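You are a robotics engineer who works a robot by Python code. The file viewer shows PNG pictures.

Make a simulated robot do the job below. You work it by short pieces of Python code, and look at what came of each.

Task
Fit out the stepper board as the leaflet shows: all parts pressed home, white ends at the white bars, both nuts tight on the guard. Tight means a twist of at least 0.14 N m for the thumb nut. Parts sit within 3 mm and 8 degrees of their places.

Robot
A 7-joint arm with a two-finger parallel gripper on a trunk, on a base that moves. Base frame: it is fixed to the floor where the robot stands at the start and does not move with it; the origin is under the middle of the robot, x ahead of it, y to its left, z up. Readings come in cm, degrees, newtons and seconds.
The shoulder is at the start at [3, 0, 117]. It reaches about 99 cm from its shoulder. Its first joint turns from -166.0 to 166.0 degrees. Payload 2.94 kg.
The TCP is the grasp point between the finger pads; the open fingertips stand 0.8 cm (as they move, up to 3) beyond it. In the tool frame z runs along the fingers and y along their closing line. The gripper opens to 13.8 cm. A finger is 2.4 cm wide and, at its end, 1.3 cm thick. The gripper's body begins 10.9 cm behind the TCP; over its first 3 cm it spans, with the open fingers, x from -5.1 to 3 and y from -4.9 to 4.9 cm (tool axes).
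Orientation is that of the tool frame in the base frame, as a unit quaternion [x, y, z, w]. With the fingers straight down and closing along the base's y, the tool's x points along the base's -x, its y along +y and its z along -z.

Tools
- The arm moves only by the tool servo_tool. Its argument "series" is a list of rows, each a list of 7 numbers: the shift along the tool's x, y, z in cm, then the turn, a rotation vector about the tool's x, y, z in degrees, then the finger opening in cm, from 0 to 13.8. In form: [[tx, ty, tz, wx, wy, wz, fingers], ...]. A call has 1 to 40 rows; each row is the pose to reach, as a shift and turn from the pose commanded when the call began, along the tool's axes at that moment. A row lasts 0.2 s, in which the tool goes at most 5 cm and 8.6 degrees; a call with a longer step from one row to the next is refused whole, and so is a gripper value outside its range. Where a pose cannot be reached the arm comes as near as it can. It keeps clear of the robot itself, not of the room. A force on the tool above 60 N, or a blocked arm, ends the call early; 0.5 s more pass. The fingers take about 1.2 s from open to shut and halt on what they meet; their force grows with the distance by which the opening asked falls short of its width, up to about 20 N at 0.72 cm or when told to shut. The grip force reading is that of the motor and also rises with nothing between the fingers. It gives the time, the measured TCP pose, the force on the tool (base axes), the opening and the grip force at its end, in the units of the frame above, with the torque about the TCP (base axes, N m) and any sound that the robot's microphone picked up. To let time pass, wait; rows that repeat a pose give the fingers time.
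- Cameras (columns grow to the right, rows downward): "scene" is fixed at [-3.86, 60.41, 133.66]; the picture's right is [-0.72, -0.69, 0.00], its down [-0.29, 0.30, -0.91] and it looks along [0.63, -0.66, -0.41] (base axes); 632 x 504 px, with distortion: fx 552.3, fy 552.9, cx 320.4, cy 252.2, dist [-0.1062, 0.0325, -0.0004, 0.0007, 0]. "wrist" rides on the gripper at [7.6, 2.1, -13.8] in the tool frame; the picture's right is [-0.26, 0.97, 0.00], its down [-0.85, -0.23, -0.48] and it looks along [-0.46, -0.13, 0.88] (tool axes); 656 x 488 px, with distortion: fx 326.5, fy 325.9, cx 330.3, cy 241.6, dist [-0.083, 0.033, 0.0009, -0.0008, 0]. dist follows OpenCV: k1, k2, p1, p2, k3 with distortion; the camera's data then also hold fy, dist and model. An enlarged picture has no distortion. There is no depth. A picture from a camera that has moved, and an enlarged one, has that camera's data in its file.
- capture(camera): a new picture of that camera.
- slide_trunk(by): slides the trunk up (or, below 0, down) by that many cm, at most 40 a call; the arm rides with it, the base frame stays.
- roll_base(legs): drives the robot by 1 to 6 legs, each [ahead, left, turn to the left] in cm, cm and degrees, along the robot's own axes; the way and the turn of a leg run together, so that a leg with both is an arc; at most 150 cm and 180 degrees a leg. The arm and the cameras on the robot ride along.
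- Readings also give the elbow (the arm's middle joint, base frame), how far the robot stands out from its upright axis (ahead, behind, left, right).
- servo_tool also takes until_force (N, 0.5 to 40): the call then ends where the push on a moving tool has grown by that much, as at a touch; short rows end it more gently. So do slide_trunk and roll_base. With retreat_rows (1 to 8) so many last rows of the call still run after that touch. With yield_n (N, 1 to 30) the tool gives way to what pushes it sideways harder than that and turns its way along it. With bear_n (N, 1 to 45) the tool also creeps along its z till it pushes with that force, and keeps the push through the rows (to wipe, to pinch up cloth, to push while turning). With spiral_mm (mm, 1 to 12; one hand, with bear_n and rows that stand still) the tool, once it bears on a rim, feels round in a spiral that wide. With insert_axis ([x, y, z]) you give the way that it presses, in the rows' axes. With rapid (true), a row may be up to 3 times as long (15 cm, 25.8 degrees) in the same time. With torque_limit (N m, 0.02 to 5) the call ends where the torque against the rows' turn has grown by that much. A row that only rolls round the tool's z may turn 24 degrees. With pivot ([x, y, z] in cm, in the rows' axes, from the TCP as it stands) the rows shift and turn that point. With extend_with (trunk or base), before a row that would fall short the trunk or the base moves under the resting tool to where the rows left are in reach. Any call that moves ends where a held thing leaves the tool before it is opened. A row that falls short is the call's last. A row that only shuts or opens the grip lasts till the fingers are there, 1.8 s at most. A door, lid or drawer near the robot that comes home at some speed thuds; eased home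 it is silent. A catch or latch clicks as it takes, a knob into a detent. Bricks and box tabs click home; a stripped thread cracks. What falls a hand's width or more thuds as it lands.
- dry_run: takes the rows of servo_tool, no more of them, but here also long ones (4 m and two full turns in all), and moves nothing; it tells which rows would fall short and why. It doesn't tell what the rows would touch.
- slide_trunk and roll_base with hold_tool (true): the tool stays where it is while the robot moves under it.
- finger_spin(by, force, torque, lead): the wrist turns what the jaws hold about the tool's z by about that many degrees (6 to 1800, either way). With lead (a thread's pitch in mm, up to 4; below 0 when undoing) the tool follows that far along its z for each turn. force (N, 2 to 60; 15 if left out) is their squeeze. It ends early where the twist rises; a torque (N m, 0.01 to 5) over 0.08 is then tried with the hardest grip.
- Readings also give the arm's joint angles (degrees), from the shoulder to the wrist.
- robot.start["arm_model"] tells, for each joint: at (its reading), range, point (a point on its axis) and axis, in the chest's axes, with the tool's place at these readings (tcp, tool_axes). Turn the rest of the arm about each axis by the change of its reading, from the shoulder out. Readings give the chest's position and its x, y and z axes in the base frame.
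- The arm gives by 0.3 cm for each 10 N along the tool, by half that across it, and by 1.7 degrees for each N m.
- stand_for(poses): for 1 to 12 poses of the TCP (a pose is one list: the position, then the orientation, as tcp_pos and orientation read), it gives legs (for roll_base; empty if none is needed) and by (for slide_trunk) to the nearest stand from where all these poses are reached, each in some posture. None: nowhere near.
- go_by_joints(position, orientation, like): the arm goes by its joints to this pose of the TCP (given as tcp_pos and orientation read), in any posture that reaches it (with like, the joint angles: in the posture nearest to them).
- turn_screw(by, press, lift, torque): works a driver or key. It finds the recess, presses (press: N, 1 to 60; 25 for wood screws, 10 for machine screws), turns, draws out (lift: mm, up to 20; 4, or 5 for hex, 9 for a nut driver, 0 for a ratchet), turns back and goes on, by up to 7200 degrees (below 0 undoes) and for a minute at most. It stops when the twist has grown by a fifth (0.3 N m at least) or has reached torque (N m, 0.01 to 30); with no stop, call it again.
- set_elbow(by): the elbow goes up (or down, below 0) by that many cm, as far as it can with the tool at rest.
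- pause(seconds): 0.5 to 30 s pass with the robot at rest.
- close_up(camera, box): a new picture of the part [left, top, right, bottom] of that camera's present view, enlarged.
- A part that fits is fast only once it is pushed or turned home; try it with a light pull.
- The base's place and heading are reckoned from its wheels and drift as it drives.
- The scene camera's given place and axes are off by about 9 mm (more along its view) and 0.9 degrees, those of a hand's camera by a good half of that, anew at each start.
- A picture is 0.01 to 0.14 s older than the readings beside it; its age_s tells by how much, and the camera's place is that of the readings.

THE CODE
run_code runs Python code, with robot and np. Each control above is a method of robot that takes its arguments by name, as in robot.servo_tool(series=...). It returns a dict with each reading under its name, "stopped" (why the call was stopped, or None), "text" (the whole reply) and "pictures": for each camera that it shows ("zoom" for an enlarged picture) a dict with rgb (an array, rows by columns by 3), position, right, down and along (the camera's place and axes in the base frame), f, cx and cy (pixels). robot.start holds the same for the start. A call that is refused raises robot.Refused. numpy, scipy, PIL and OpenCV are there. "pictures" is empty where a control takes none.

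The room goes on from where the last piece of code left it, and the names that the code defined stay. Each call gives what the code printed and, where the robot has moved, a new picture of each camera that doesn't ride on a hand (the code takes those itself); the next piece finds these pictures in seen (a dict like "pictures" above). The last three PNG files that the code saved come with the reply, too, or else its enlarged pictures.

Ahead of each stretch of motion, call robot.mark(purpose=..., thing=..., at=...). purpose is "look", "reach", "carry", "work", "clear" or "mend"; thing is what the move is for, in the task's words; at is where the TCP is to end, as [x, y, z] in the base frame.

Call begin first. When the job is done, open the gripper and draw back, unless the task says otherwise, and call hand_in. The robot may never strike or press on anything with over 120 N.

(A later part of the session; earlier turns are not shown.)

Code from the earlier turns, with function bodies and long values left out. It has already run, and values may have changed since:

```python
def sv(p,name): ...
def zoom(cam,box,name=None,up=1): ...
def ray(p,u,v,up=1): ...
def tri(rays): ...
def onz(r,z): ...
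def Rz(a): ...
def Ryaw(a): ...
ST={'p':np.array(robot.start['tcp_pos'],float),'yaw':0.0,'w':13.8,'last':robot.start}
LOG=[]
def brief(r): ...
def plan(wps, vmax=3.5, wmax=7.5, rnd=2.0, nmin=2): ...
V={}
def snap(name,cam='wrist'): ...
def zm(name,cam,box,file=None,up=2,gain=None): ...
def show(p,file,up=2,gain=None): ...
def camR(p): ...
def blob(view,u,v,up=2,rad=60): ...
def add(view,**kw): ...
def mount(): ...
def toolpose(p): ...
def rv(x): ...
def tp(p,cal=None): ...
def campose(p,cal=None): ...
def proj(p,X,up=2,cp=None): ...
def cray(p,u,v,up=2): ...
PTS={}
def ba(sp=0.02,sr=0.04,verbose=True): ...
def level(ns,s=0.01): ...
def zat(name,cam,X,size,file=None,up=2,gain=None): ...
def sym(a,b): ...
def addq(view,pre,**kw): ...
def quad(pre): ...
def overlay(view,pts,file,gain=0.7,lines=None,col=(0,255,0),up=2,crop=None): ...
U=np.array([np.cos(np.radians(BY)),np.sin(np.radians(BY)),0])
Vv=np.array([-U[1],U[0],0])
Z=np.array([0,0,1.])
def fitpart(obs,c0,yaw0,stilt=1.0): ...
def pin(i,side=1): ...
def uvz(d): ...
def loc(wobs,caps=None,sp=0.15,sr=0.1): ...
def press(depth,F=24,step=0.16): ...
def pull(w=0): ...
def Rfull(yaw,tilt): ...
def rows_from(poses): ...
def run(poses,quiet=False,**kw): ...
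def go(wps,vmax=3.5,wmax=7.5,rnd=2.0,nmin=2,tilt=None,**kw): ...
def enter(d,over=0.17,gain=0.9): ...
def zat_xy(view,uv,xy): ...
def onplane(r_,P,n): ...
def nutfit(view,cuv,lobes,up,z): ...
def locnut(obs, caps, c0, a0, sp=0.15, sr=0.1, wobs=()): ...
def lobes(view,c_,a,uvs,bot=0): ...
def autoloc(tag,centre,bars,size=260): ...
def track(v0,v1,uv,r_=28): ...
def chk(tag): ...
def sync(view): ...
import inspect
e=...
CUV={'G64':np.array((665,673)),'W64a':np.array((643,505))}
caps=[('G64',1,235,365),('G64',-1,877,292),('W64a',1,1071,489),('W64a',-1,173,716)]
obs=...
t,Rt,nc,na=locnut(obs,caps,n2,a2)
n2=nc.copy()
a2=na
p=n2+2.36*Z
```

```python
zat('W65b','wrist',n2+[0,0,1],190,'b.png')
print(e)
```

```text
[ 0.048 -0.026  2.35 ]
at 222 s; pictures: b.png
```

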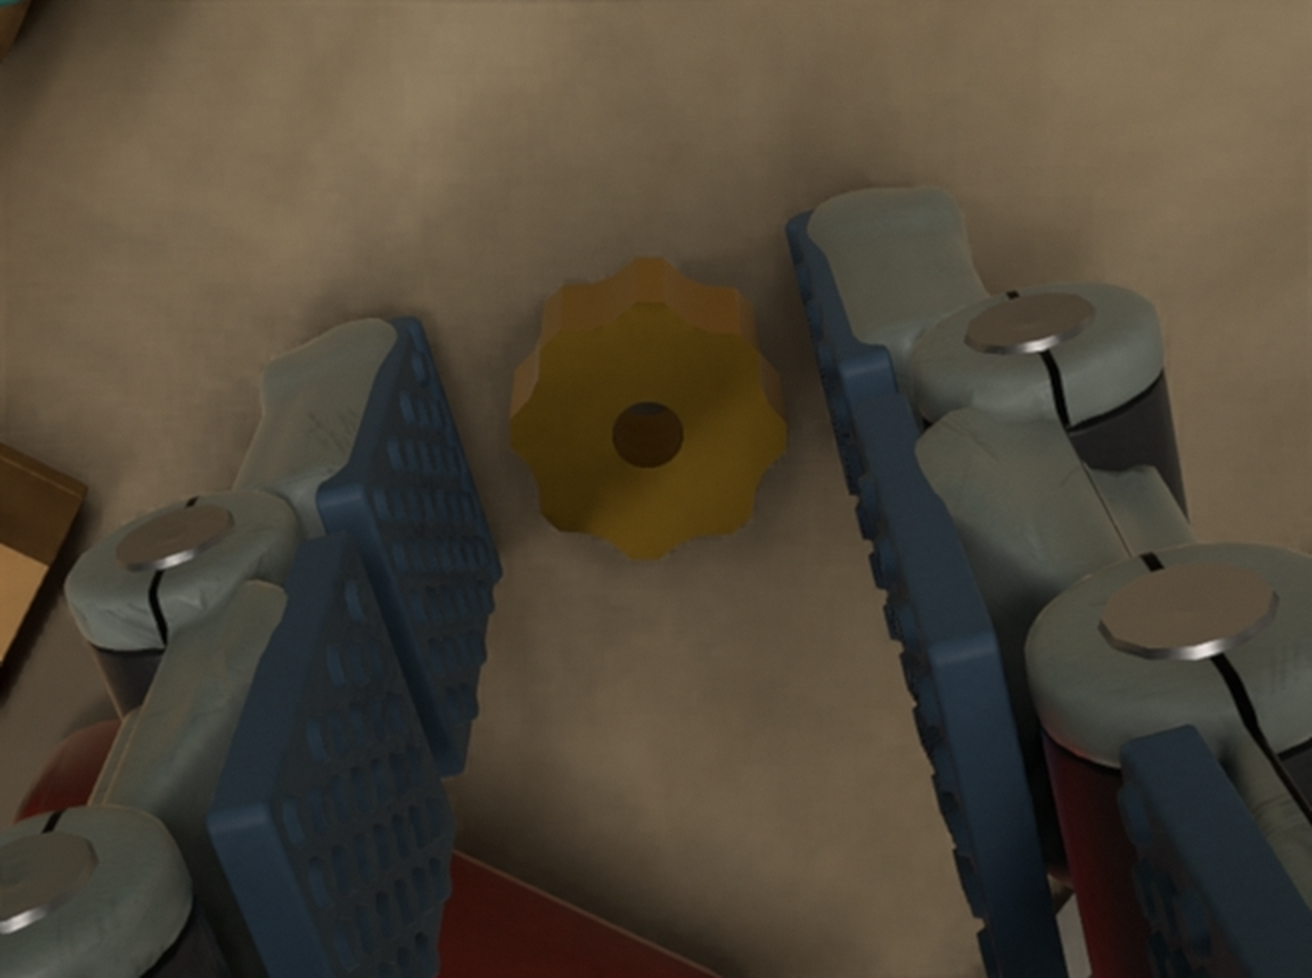

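```python
CUV={'G65':np.array((662,590)),'W65a':np.array((644,481)),'W65b':np.array((648,435))}
caps=[('G65',1,371,490),('G65',-1,858,431),('W65b',1,1029,319),('W65b',-1,175,534)]
obs=[(v,None,0,*CUV[v]) for v in CUV]+lobes('W65a',n2,a2,[(647,251),(818,316),(884,479),(810,638),(637,697),(472,633),(404,474),(473,315)])
t,Rt,nc,na=locnut(obs,caps,n2,a2)
```

```text
corr [ 0.023 -0.006  0.082  0.027  0.008  0.019] cap [ 2.874 -0.555] res [ 1. -1. -1. -2. -0. -1.  0. -2.  2.  3.  0.  2. -2. -1.  2.  0.  1. -0.
 -1.  2. -1.  0. -0.  0. -1.  1.  1.  0.  1.  1.]
nut [60.904 35.119 85.917] [0.114 0.046 0.087] ang,R,H,tilt [-4.914  1.097  1.2   -0.378 -0.16 ] tcp [60.929 35.044 88.257] zax [-0.008  0.002 -1.   ] nut top in tool [0.044 0.054 2.34 ]
at 222 s; pictures: none, as the robot has not moved
```

```python
n2=nc.copy()
run([(ST['p'],ST['yaw'],0)])
snap('WF66'); zat('W66a','wrist',n2+[0,0,1],190,'b.png'); zat('G66','scene',n2+[0,0,1.5],90,'a.png')
```

```text
t 223.1 tcp [61.03, 35.08, 88.4] yaw -34.08 zax [-0.     0.006 -1.   ] F [0.0, 0.5, 1.0] T [0.03, -0.01, 0.0] w 2.2 ff 19.6 stop None
   cmd [60.946 35.112 88.238] -34.0 j [-32.5, 67.7, -3.6, 47.7, 4.1, 64.5, 63.5] chest [-0.04, 0.04, 116.89] {'mean force': [0.08, 0.27, 0.4], "joints allow a turn about the tool's z of": [120.0, -250.0]}
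at 223 s; pictures: scene, b.png, a.png
```

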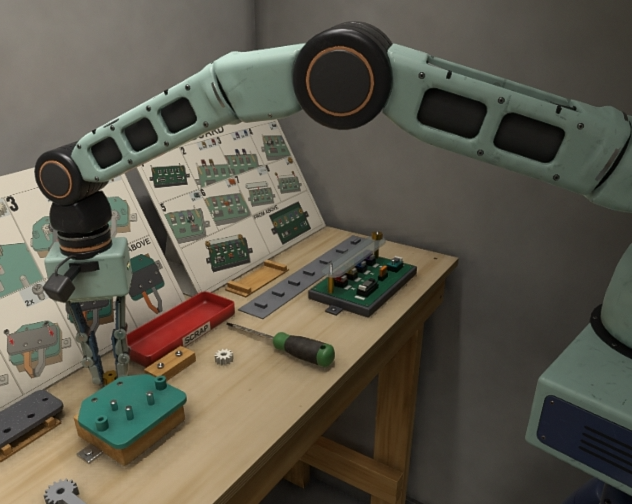

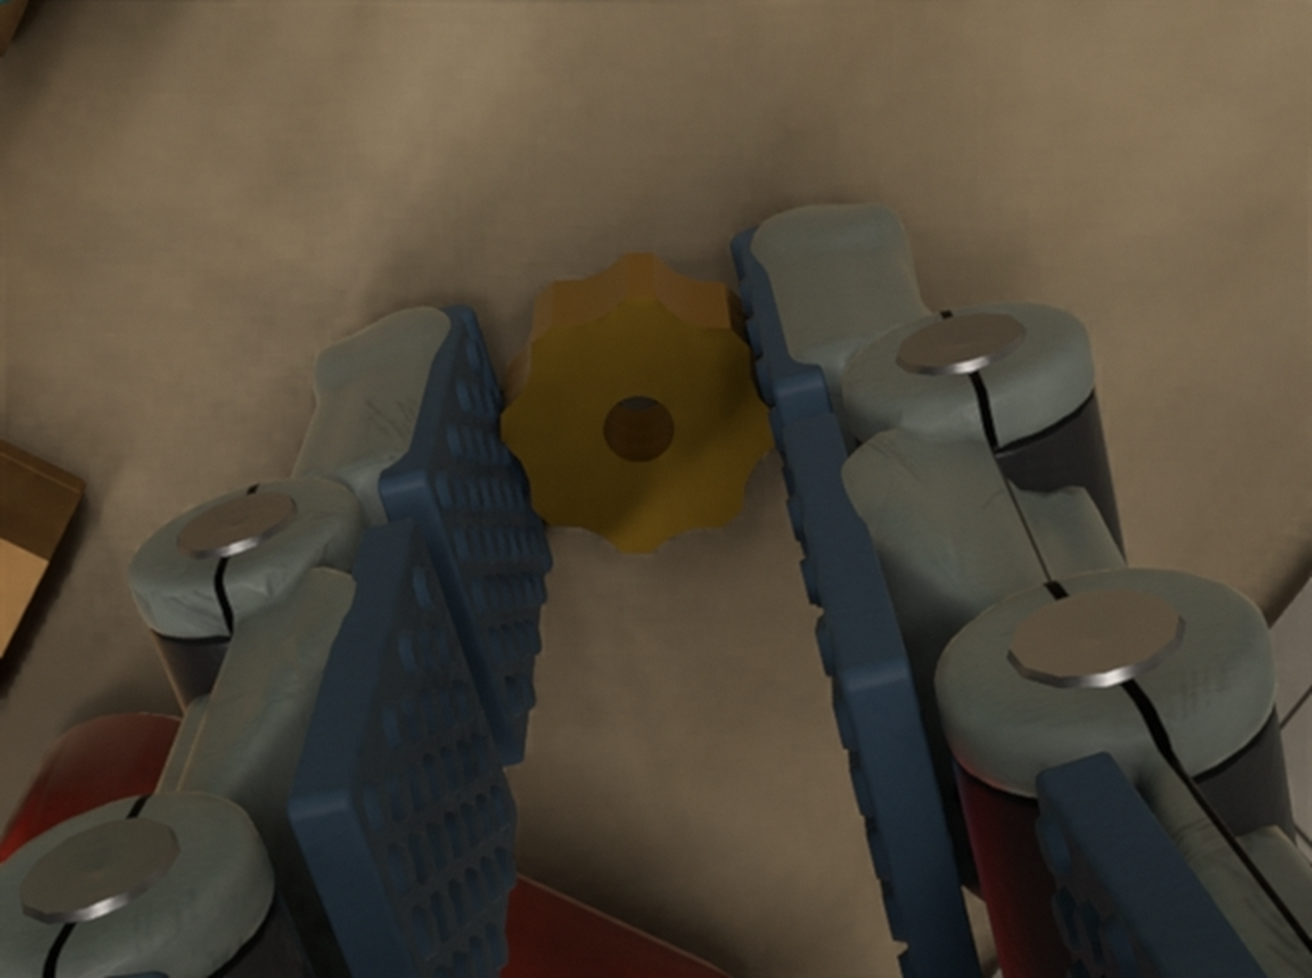

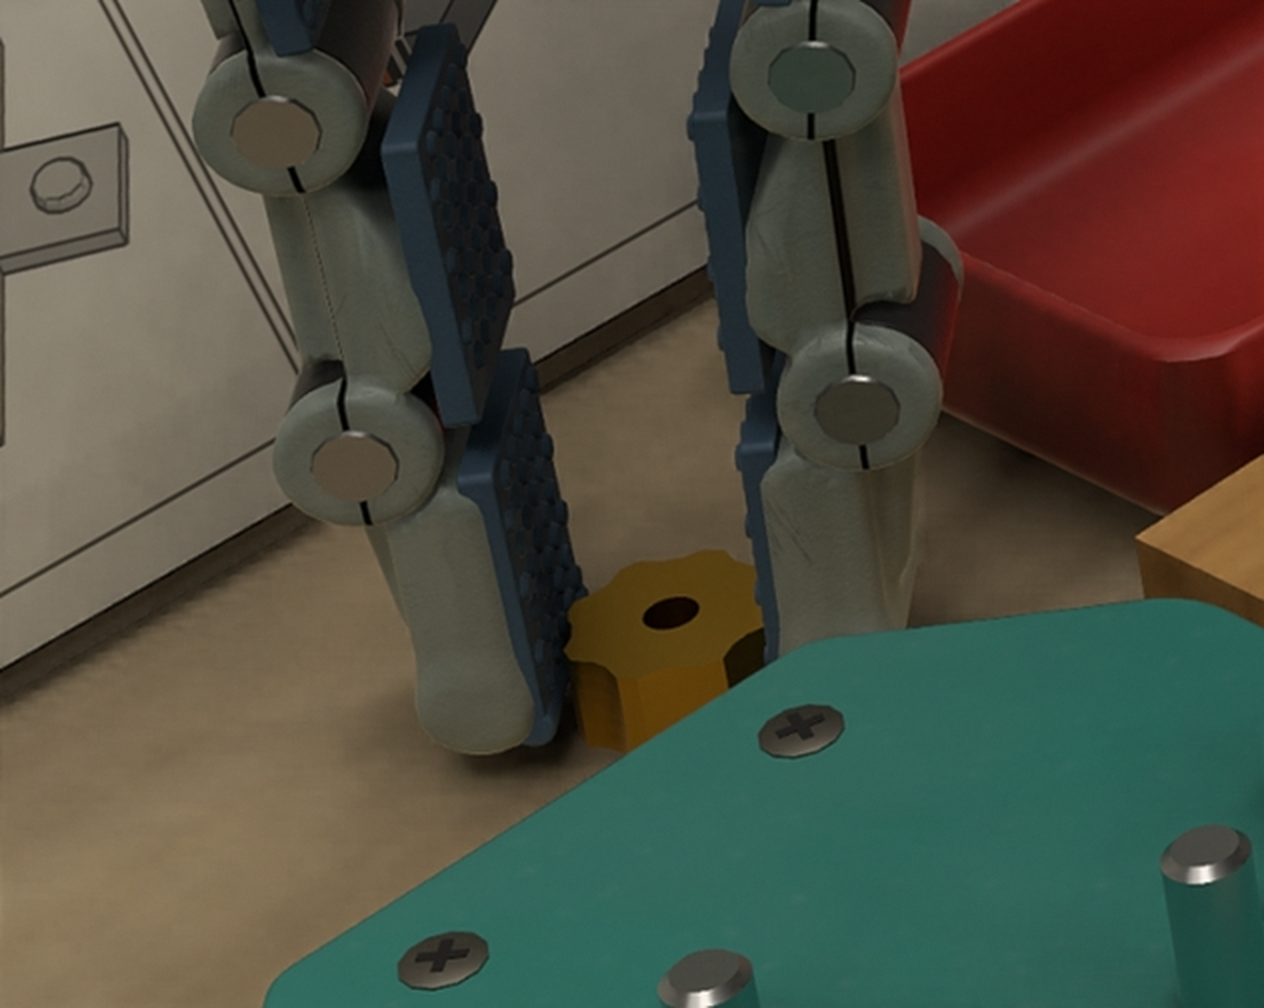

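```python
CUV={'G66':np.array((670,612)),'W66a':np.array((639,429))}
caps=[('G66',1,355,466),('G66',-1,857,411),('W66a',1,961,339),('W66a',-1,237,521)]
obs=[(v,None,0,*CUV[v]) for v in CUV]+lobes('W66a',n2,a2,[(638,296),(739,333),(737,518),(637,553),(541,518),(500,428),(539,335)])
t,Rt,nc,na=locnut(obs,caps,n2,a2)
e2=Rt.T@(nc-t); print(e2)
for p_,y_,r_ in LOG[-16:]:
    print(np.round(p_,2),round(y_,1),r_.get('time'),np.round(r_['tcp_pos'],2),[v for k,v in r_.items() if 'joint' in k])
```

```text
corr [ 0.065 -0.045  0.045  0.058 -0.012 -0.005] cap [ 2.425 -0.606] res [ 1. -1. -0. -1.  1. -1.  0.  1. -2. -1.  1.  1.  1. -0. -0.  0. -0.  0.
 -1.  1. -0. -0.  0.  1.  2.  1.]
nut [60.834 35.097 85.939] [0.115 0.046 0.086] ang,R,H,tilt [-4.162  1.106  1.2    0.017 -0.034] tcp [60.894 35.054 88.411] zax [-0.002  0.009 -1.   ] nut top in tool [ 0.058 -0.014  2.473]
[ 0.058 -0.014  2.473]
[ 55.8  -11.91  95.95] -79.1 None [ 56.01 -11.88  96.07] [[22.2, 39.4, 13.6, 91.0, -11.2, 51.0, 74.6], [140.0, -280.0]]
[ 55.75 -11.92  93.42] -79.0 None [ 55.92 -11.81  93.52] [[21.6, 41.5, 12.8, 91.8, -11.6, 47.9, 75.0], [140.0, -280.0]]
[ 55.76 -11.95  93.3 ] -79.0 None [ 55.9  -11.81  93.52] [[21.6, 41.6, 12.8, 91.7, -11.6, 47.9, 74.9], [140.0, -280.0]]
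[ 55.76 -11.95  93.32] -79.0 None [ 55.82 -11.94  93.47] [[21.7, 41.8, 12.8, 91.7, -11.6, 47.9, 74.8], [150.0, -280.0]]
[40.03 28.56 89.9 ] -14.7 None [40.12 28.78 89.93] [[-15.7, 39.8, 27.9, 108.7, -28.6, 38.7, 75.7], [170.0, -280.0]]
[40.17 28.47 88.24] -14.3 None [40.25 28.4  88.17] [[-16.3, 41.7, 26.4, 108.9, -29.9, 36.4, 75.8], [170.0, -270.0]]
[40.11 28.56 88.24] -14.3 None [40.24 28.42 88.15] [[-16.4, 41.7, 26.4, 108.9, -29.9, 36.4, 75.9], [170.0, -270.0]]
[ 57.38 -20.3   96.2 ] 10.9 None [ 57.28 -20.6   96.01] [[41.5, 48.3, 33.2, 81.4, -28.7, 58.7, -13.3], [240.0, -180.0]]
[ 57.67 -20.06  96.1 ] 10.9 None [ 57.84 -20.21  95.95] [[40.8, 48.8, 33.1, 80.4, -28.6, 59.1, -13.0], [230.0, -180.0]]
[ 57.53 -20.13  95.98] 10.9 None [ 57.62 -20.19  95.97] [[40.9, 48.6, 33.1, 80.8, -28.6, 58.9, -12.9], [230.0, -180.0]]
[ 57.49 -20.21  95.51] 10.9 None [ 57.72 -20.3   95.57] [[40.8, 49.0, 32.9, 80.7, -28.7, 58.6, -12.9], [230.0, -180.0]]
[ 57.45 -20.21  95.35] 10.9 None [ 57.52 -20.3   95.28] [[40.9, 49.0, 32.9, 81.2, -28.8, 58.2, -12.9], [240.0, -180.0]]
[ 57.47 -20.21  94.15] 10.9 None [ 57.61 -20.29  94.62] [[40.6, 49.6, 32.4, 81.1, -29.0, 57.6, -12.8], [240.0, -180.0]]
[60.92 35.12 90.1 ] -34.0 None [61.17 35.19 90.1 ] [[-32.4, 67.4, -3.7, 45.3, 4.0, 67.7, 63.6], [120.0, -250.0]]
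[60.95 35.11 88.24] -34.0 None [61.   35.25 88.19] [[-32.6, 68.4, -3.7, 46.5, 4.0, 65.6, 63.6], [120.0, -250.0]]
[60.95 35.11 88.24] -34.0 None [61.03 35.08 88.4 ] [[-32.5, 67.7, -3.6, 47.7, 4.1, 64.5, 63.5], [120.0, -250.0]]
at 223 s; pictures: none, as the robot has not moved
```

```python
tgt=PTS['postX'].copy()
R34=Rt
off=R34@np.array([e2[0],e2[1],0]); off[2]=0
hp=np.r_[(tgt-off)[:2],96.4]
robot.mark(purpose='carry',thing='second thumb nut',at=[float(hp[0]),float(hp[1]),94.8])
p0=ST['p'].copy()
go([(np.r_[p0[:2],98.6],-34,0),(np.r_[hp[:2],98.8],-34,0),(hp,-34,0)],vmax=3.2,rnd=3.0)
snap('WF67'); show(V['WF67'],'c.png'); zat('W67a','wrist',tgt+[0,0,-1],260,'b.png'); zat('G67','scene',tgt+[0,0,1.5],70,'a.png')
print(toolpose(V['WF67']))
```

```text
t 227.2 tcp [54.1, -3.37, 96.71] yaw -34.08 zax [ 0.001 -0.003 -1.   ] F [-0.5, -0.2, 0.2] T [0.01, -0.03, 0.01] w 2.2 ff 20.4 stop None
   cmd [54.234 -3.493 96.4  ] -34.0 j [-1.3, 34.3, -6.7, 98.0, 4.9, 48.0, 26.5] chest [-0.05, 0.04, 116.89] {"joints allow a turn about the tool's z of": [190.0, -250.0]}
(array([54.043, -3.448, 96.679]), array([[-0.828,  0.56 ,  0.001],
       [ 0.56 ,  0.828,  0.001],
       [-0.001,  0.001, -1.   ]]))
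at 227 s; pictures: scene, c.png, b.png, a.png
```

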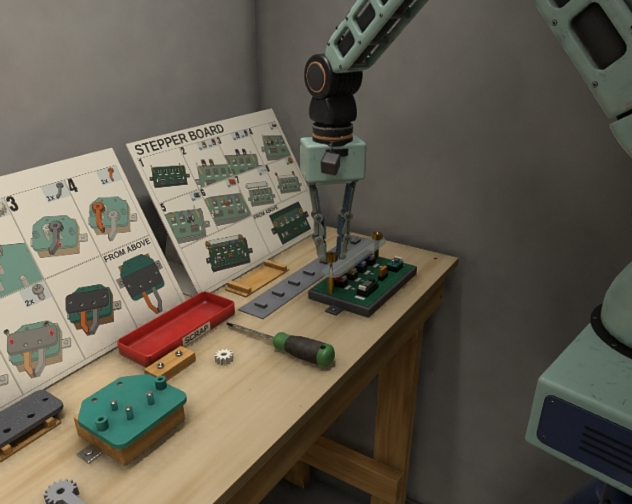

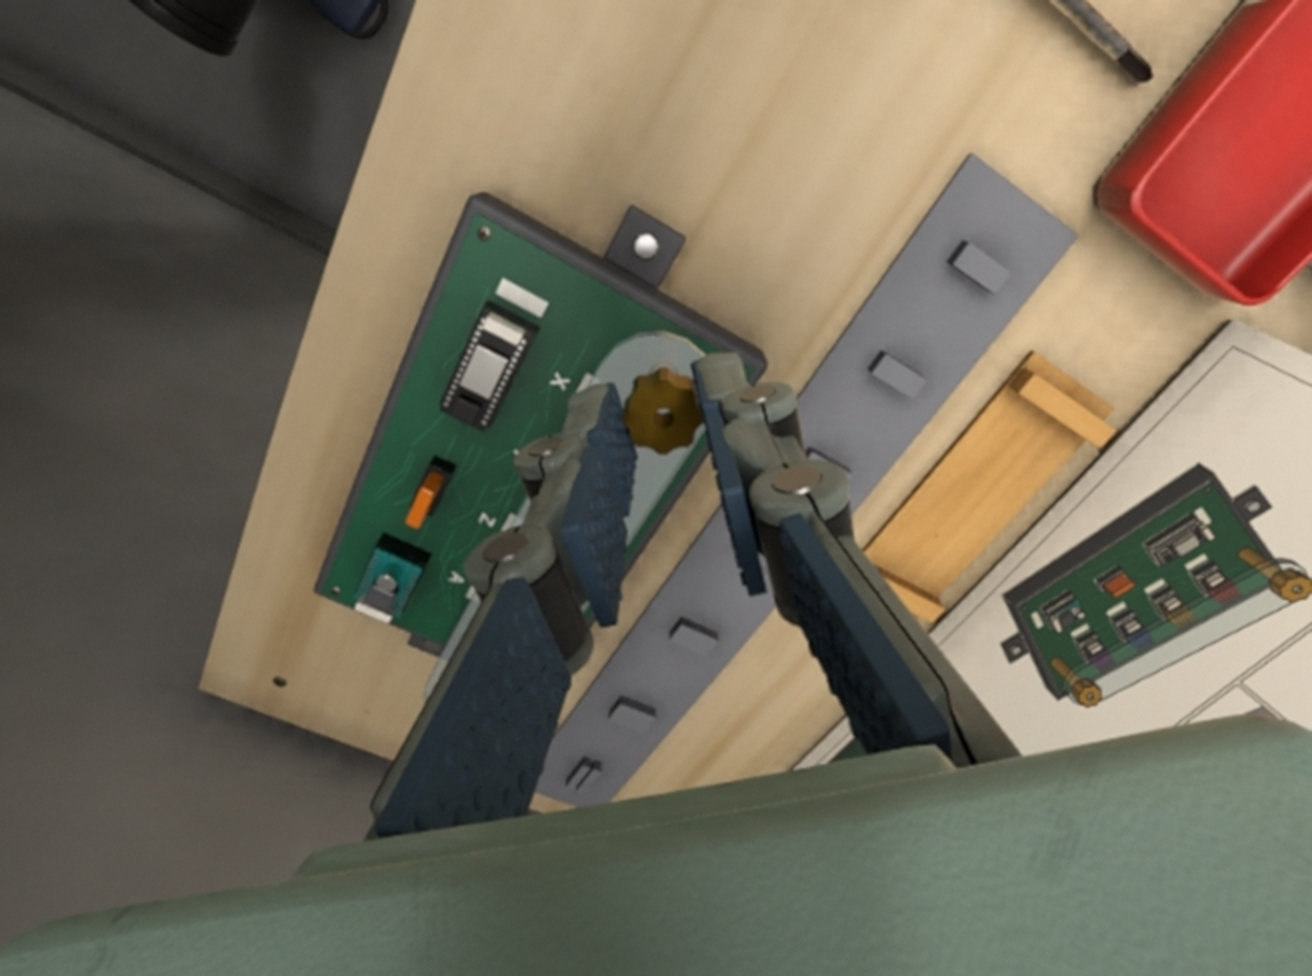

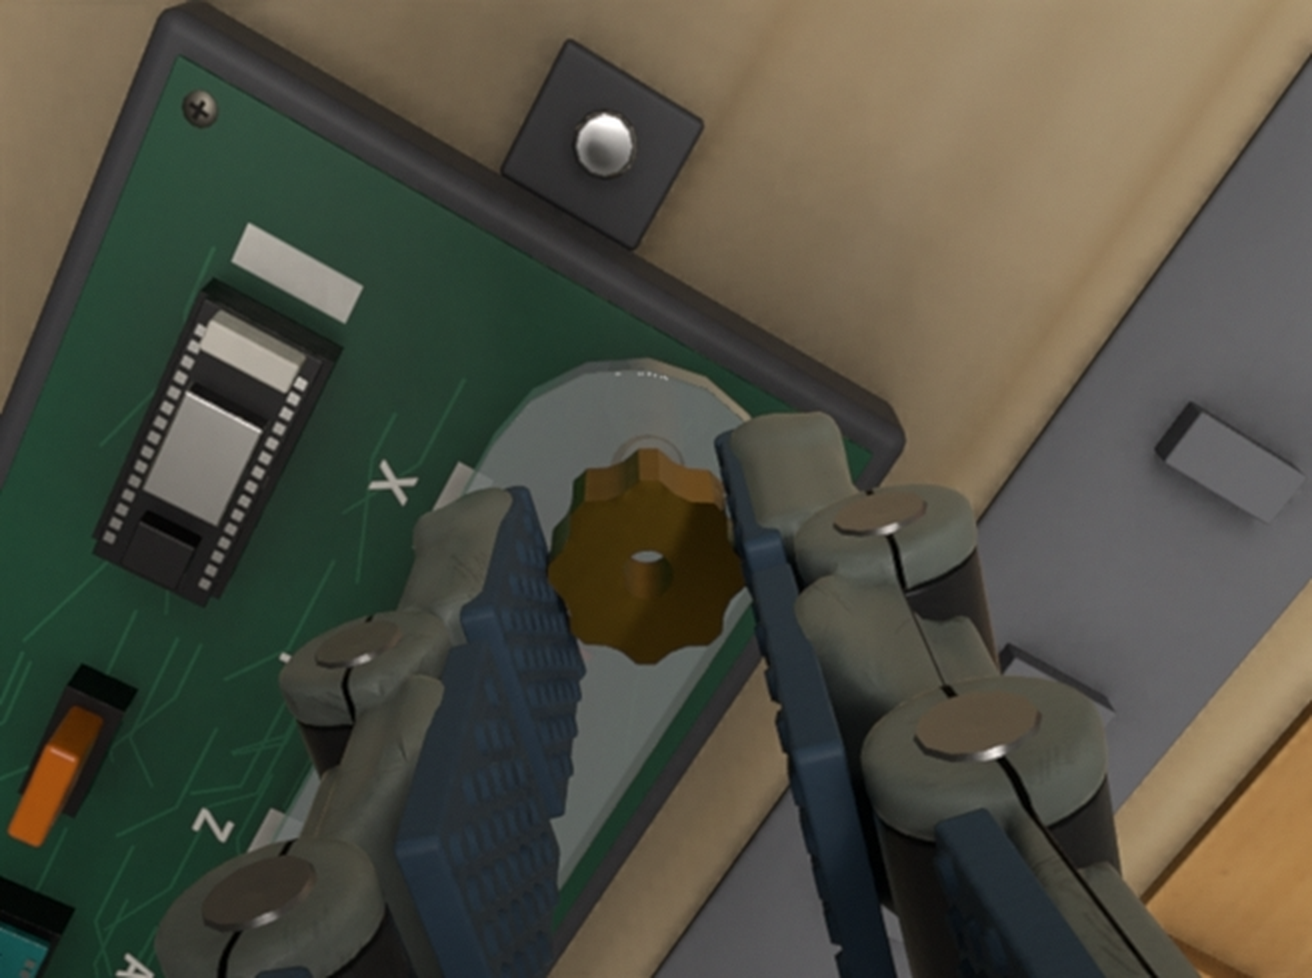

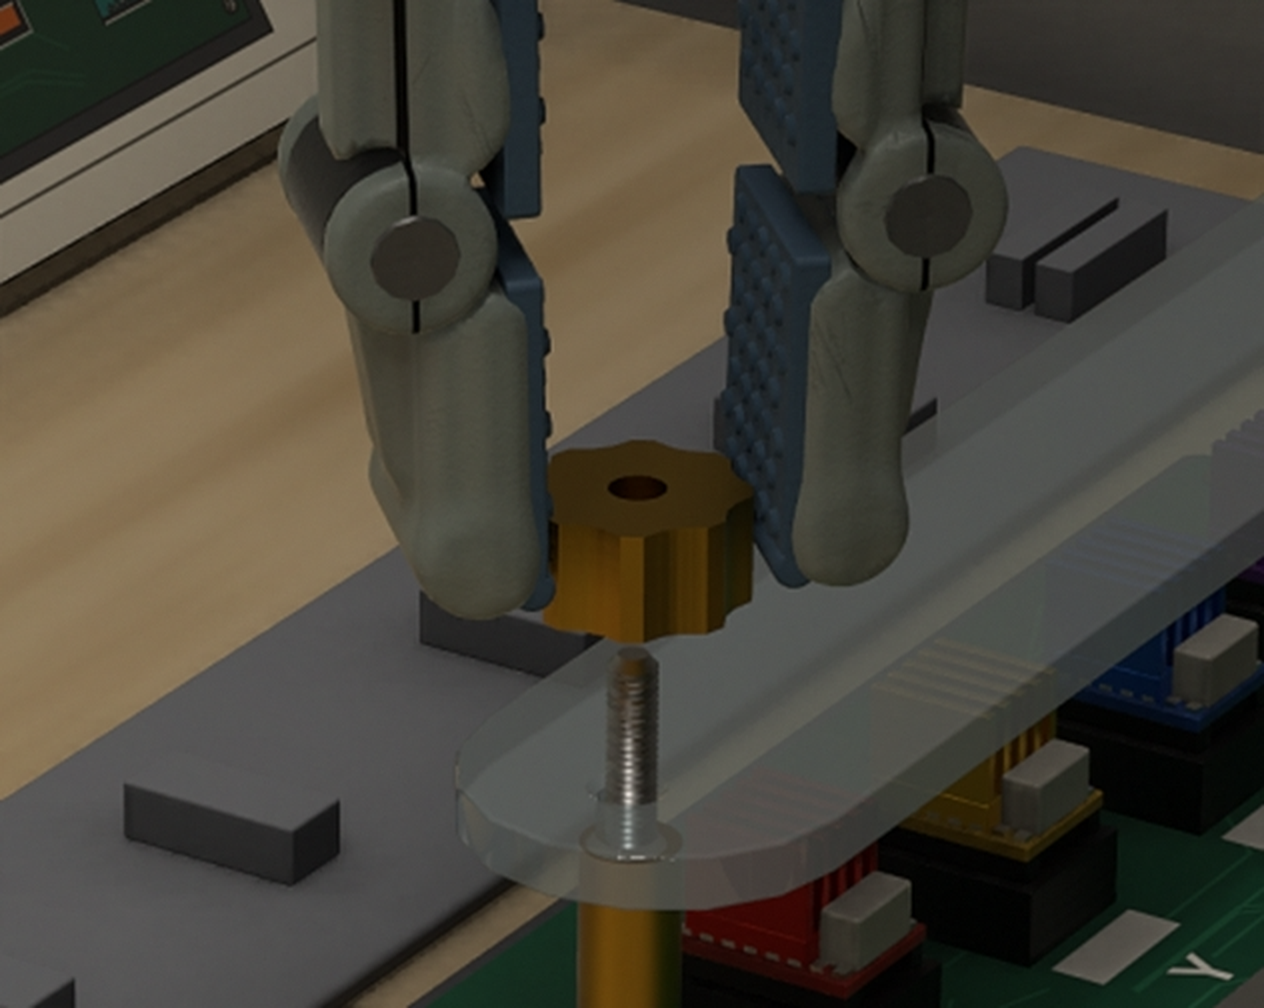

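```python
(u2,v2),n=blob('W67a',*proj('W67a',PTS['barC'])); print(u2,v2,n)
wo=[('W67a','barC',u2,v2),('W67a','boltX',605,146),('W67a','Xfront',199,109)]
caps=[('G67',1,415,259),('G67',-1,928,215),('W67a',1,880,510),('W67a',-1,357,641)]
t,Rt=loc(wo,caps)
nb=t+Rt@(e2+[0,0,1.1]); d=uvz(nb-tgt); print('d',d,'in tool',Rt.T@(nb-tgt))
print('pred hole',proj('G67',t+Rt@e2),proj('W67a',t+Rt@e2),'stud',proj('G67',tgt),'shoulder',proj('G67',PTS['shX']),proj('W67a',PTS['shX']),'post foot',proj('W67a',np.r_[tgt[:2],86.76]))
zat('W67b','wrist',tgt+[0,0,-1],100,'b.png',gain=0.8)
print(proj('W67b',np.r_[tgt[:2],86.76]),proj('W67b',PTS['shX']))
```

```text
296.3521739130435 272.7608695652174 1380
corr [ 0.066  0.041 -0.007  0.018 -0.018  0.029] cap y,z [ 2.431 -0.593] res [ 1.  0. -0. -1.  0.  0. -1. -1.  0.  1.  1.  0.  2.  1.]
true tcp [54.109 -3.407 96.671] tip [54.114 -3.404 93.634] yaw -34.03 zax [ 0.002  0.001 -1.   ] cmd-true [ 0.125 -0.086 -0.271]
d [-0.1    0.11   0.748] in tool [ 0.148  0.008 -0.748]
pred hole [637.327 482.943] [648.133 574.66 ] stud [632.214 653.124] shoulder [630.132 841.665] [647.803 471.032] post foot [645.614 392.371]
[644.299 216.22 ] [650.044 422.675]
at 227 s; pictures: b.png
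```

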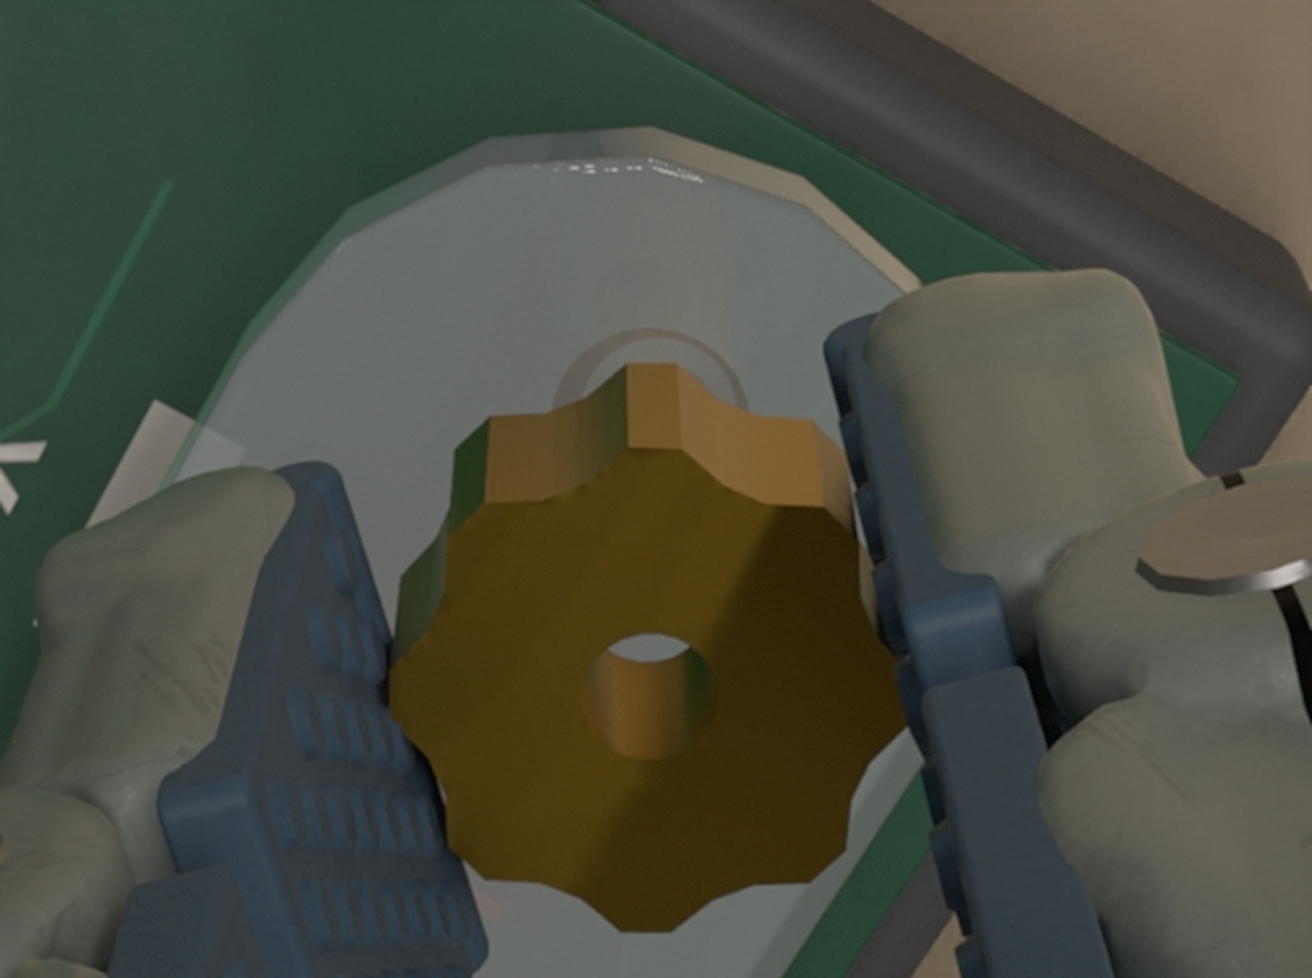

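```python
def chk2(tag):
    snap('WF'+tag); w_='W'+tag+'a'; g_='G'+tag
    zat(w_,'wrist',tgt+[0,0,-1],260); zat(g_,'scene',tgt+[0,0,1.5],70,'a.png',gain=0.75)
    (u2,v2),n=blob(w_,*proj(w_,PTS['barC']))
    wo=[(w_,'barC',u2,v2),(w_,'boltX',*track('W67a',w_,(605,146))),(w_,'Xfront',*track('W67a',w_,(199,109)))]
    caps=[(g_,1,*track('G67',g_,(415,259))),(g_,-1,*track('G67',g_,(928,215))),(w_,1,*track('W67a',w_,(880,510))),(w_,-1,*track('W67a',w_,(357,641)))]
    t,Rt=loc(wo,caps); nb=t+Rt@(e2+[0,0,1.12]); d=uvz(nb-tgt); print('d',d); return d
p0=ST['p'].copy(); p1=p0-0.8*(d[0]*U+d[1]*Vv)-0.45*Z
run([(p0+(p1-p0)*s,-34,0) for s in (0.25,0.55,0.82,1.0)])
d=chk2('68')
```

```text
t 228.1 tcp [54.25, -3.58, 96.09] yaw -34.08 zax [-0.001 -0.002 -1.   ] F [0.5, 0.1, -0.5] T [0.03, 0.03, 0.0] w 2.2 ff 19.6 stop None
   cmd [54.329 -3.564 95.95 ] -34.0 j [-1.1, 35.0, -6.6, 98.0, 5.0, 47.4, 26.3] chest [-0.03, 0.04, 116.89] {"joints allow a turn about the tool's z of": [190.0, -250.0]}
track [615.4 144.2] 0.99
track [199.1 106.3] 0.97
track [416.8 311.1] 0.99
track [927.7 266.6] 0.99
track [890.4 512.6] 0.92
track [367.6 643.5] 0.98
corr [-0.094  0.051 -0.017  0.053 -0.042  0.014] cap y,z [ 2.431 -0.596] res [ 1. -0. -0. -1.  0. -0. -1. -1. -0.  1.  1.  0.  2.  1.]
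true tcp [54.199 -3.523 96.085] tip [54.203 -3.522 93.052] yaw -34.05 zax [ 0.001  0.    -1.   ] cmd-true [ 0.13  -0.041 -0.135]
d [-0.035 -0.023  0.142]
at 228 s; pictures: scene, a.png
```

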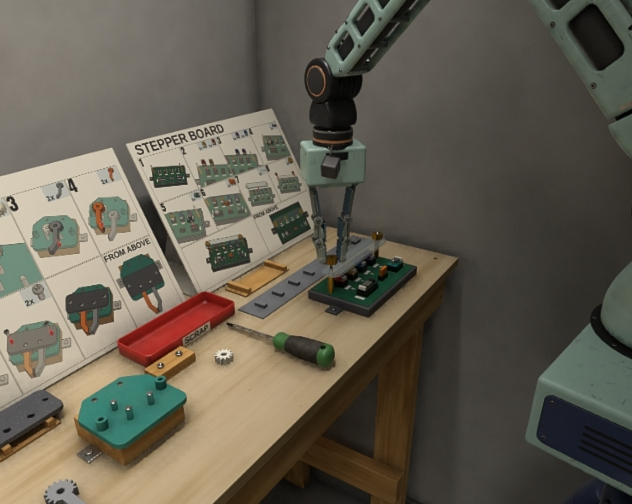

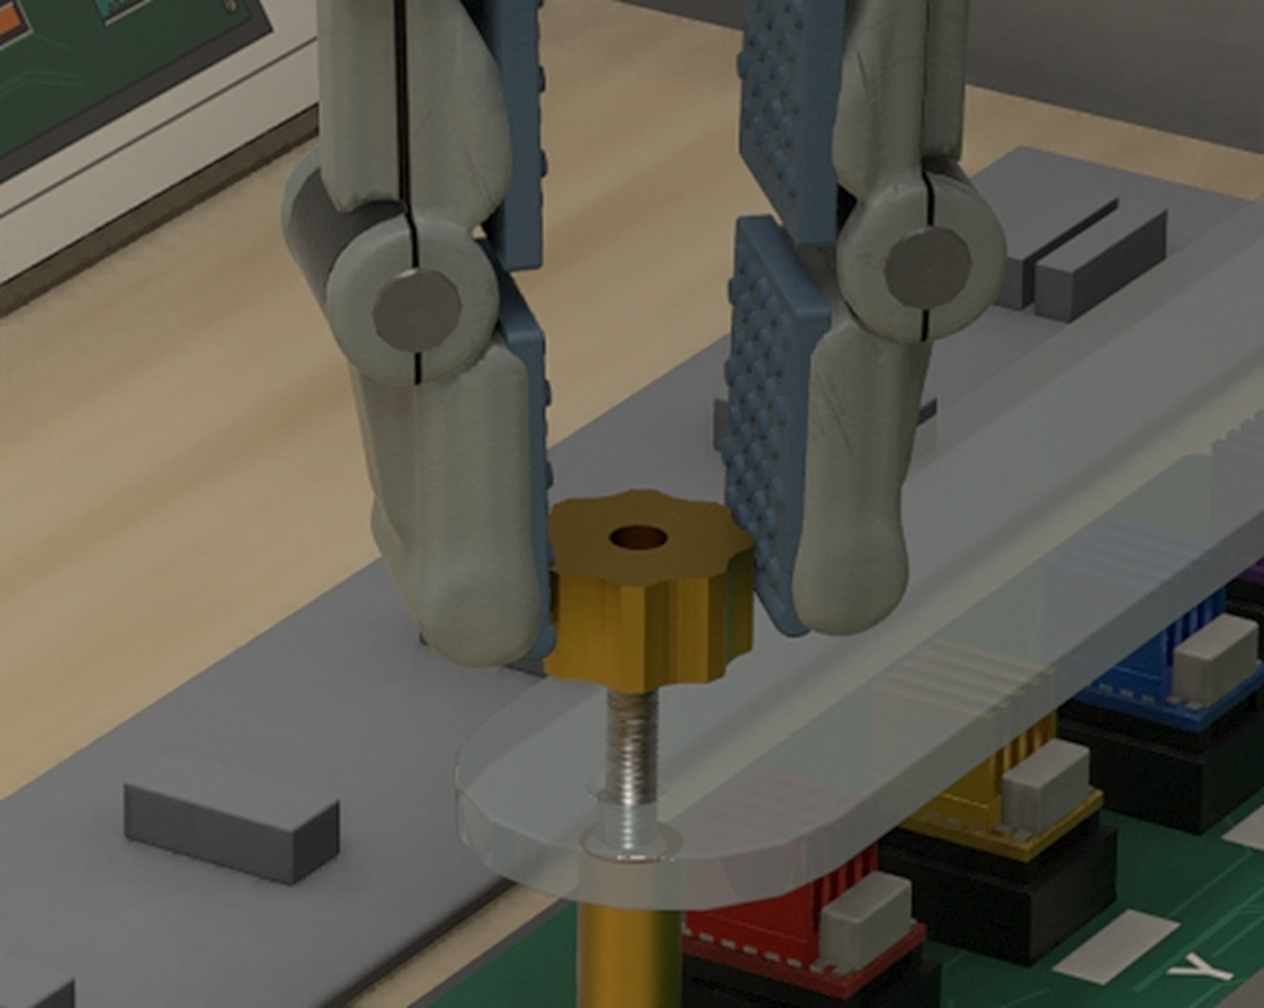

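```python
p0=ST['p'].copy(); p1=p0-0.8*(d[0]*U+d[1]*Vv)
D=d[2]+1.07+0.25
zs=np.linspace(0,D,13)[1:]
r=run([(p1-z*Z,-34,0) for z in zs],until_force=4)
print(r['text'])
d=chk2('69')
```

```text
t 230.9 tcp [54.16, -3.54, 94.83] yaw -34.08 zax [ 0.002 -0.001 -1.   ] F [1.6, -0.1, -0.3] T [0.05, -0.04, -0.03] w 2.2 ff 19.4 stop stopped in row 11: the force on the tool changed by as much as was asked; the commanded pose now lies on the row's line, as far along as the tool got
   cmd [54.353 -3.54  94.488] -34.0 j [-1.0, 36.1, -6.5, 98.3, 5.2, 45.8, 26.2] chest [-0.04, 0.04, 116.89] {"joints allow a turn about the tool's z of": [190.0, -250.0], 'stopped in row 11': "the force on the tool changed by as much as was asked; the commanded pose now lies on the row's line, as far along as the tool got"}
t: 230.9
tcp_pos: [54.16, -3.54, 94.83]
orientation: [0.293, 0.956, 0.0, 0.001]
wrist_force: [1.6, -0.1, -0.3]
ft_torque: [0.05, -0.04, -0.03]
width: 2.2
finger_force: 19.4
joint angles: [-1.0, 36.1, -6.5, 98.3, 5.2, 45.8, 26.2]
elbow: [27.04, -0.11, 144.01]
joints allow a turn about the tool's z of: [190.0, -250.0]
trunk travel left (down, up): [-38.9, 6.4]
robot x, y, heading: [-0.08, 0.28, -0.1]
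stands out: [59.4, 28.3, 28.3, 28.3]
chest position: [-0.04, 0.04, 116.89]
chest axes: [[1.0, 0.0, 0.0], [0.0, 1.0, 0.0], [0.0, 0.0, 1.0]]
stopped in row 11: the force on the tool changed by as much as was asked; the commanded pose now lies on the row's line, as far along as the tool got
track [605.1 117.6] 0.97
track [167.2  80. ] 0.9
track [413.2 428.4] 0.97
track [920.8 382.9] 0.95
track [885.3 474.7] 0.81
track [362.  605.5] 0.94
corr [-0.016  0.042 -0.089  0.04  -0.05  -0.002] cap y,z [ 2.427 -0.6  ] res [ 2. -1.  0.  0.  0. -0. -1. -1. -0.  1.  1.  0.  2.  1.]
true tcp [54.212 -3.484 94.913] tip [54.222 -3.484 91.883] yaw -34.05 zax [ 0.003 -0.    -1.   ] cmd-true [ 0.141 -0.057 -0.425]
d [-0.009  0.01  -1.03 ]
at 231 s; pictures: scene, a.png
```

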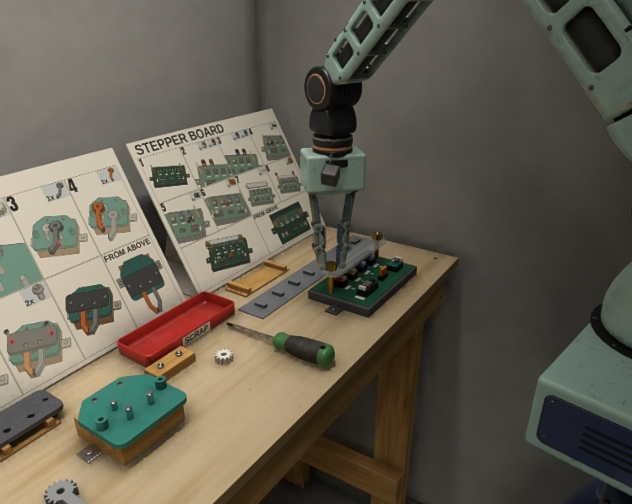

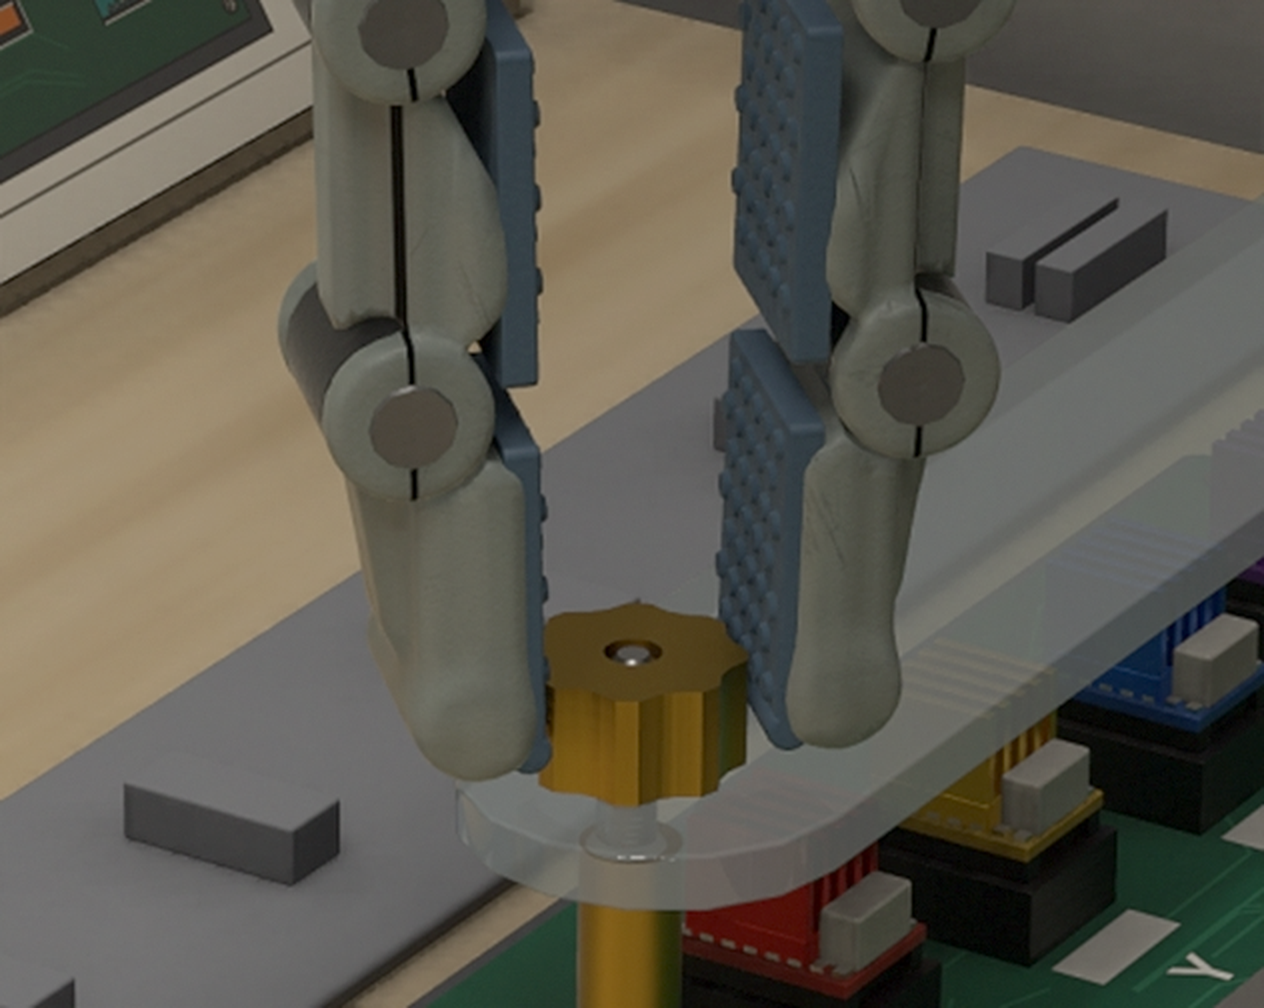

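```python
robot.mark(purpose='work',thing='second thumb nut',at=[54.2,-3.5,94.5])
r=robot.finger_spin(by=1800,lead=0.8,torque=0.2); ST['last']=r
print(r['text'])
snap('WF70'); sync('WF70')
zat('G70','scene',tgt+[0,0,0],60,'a.png',gain=0.75); zat('W70a','wrist',tgt+[0,0,-0.5],130,'b.png',gain=0.8)
```

```text
t: 290.5
tcp_pos: [54.37, -3.49, 94.55]
orientation: [0.346, 0.938, -0.003, 0.0]
wrist_force: [-0.7, -0.2, 0.1]
mean force: [-0.13, -0.06, 0.09]
ft_torque: [0.02, 0.01, 0.01]
width: 3.31
finger_force: 0.1
joint angles: [-4.6, 37.0, -11.1, 98.0, 8.8, 45.9, 30.0]
elbow: [27.02, 1.28, 143.46]
trunk travel left (down, up): [-38.9, 6.4]
robot x, y, heading: [-0.08, 0.28, -0.1]
stands out: [59.7, 28.3, 28.3, 28.3]
chest position: [-0.04, 0.04, 116.89]
chest axes: [[1.0, 0.0, 0.0], [0.0, 1.0, 0.0], [0.0, 0.0, 1.0]]
fingers rolled: 1433.0
strokes: 11
stopped: it turns too hard, or the strokes slip, at about 0.19 N m
[54.187 -3.523 94.448] -40.42075401159451 [-0.233  0.059  0.   ]
at 291 s; pictures: scene, a.png, b.png
```

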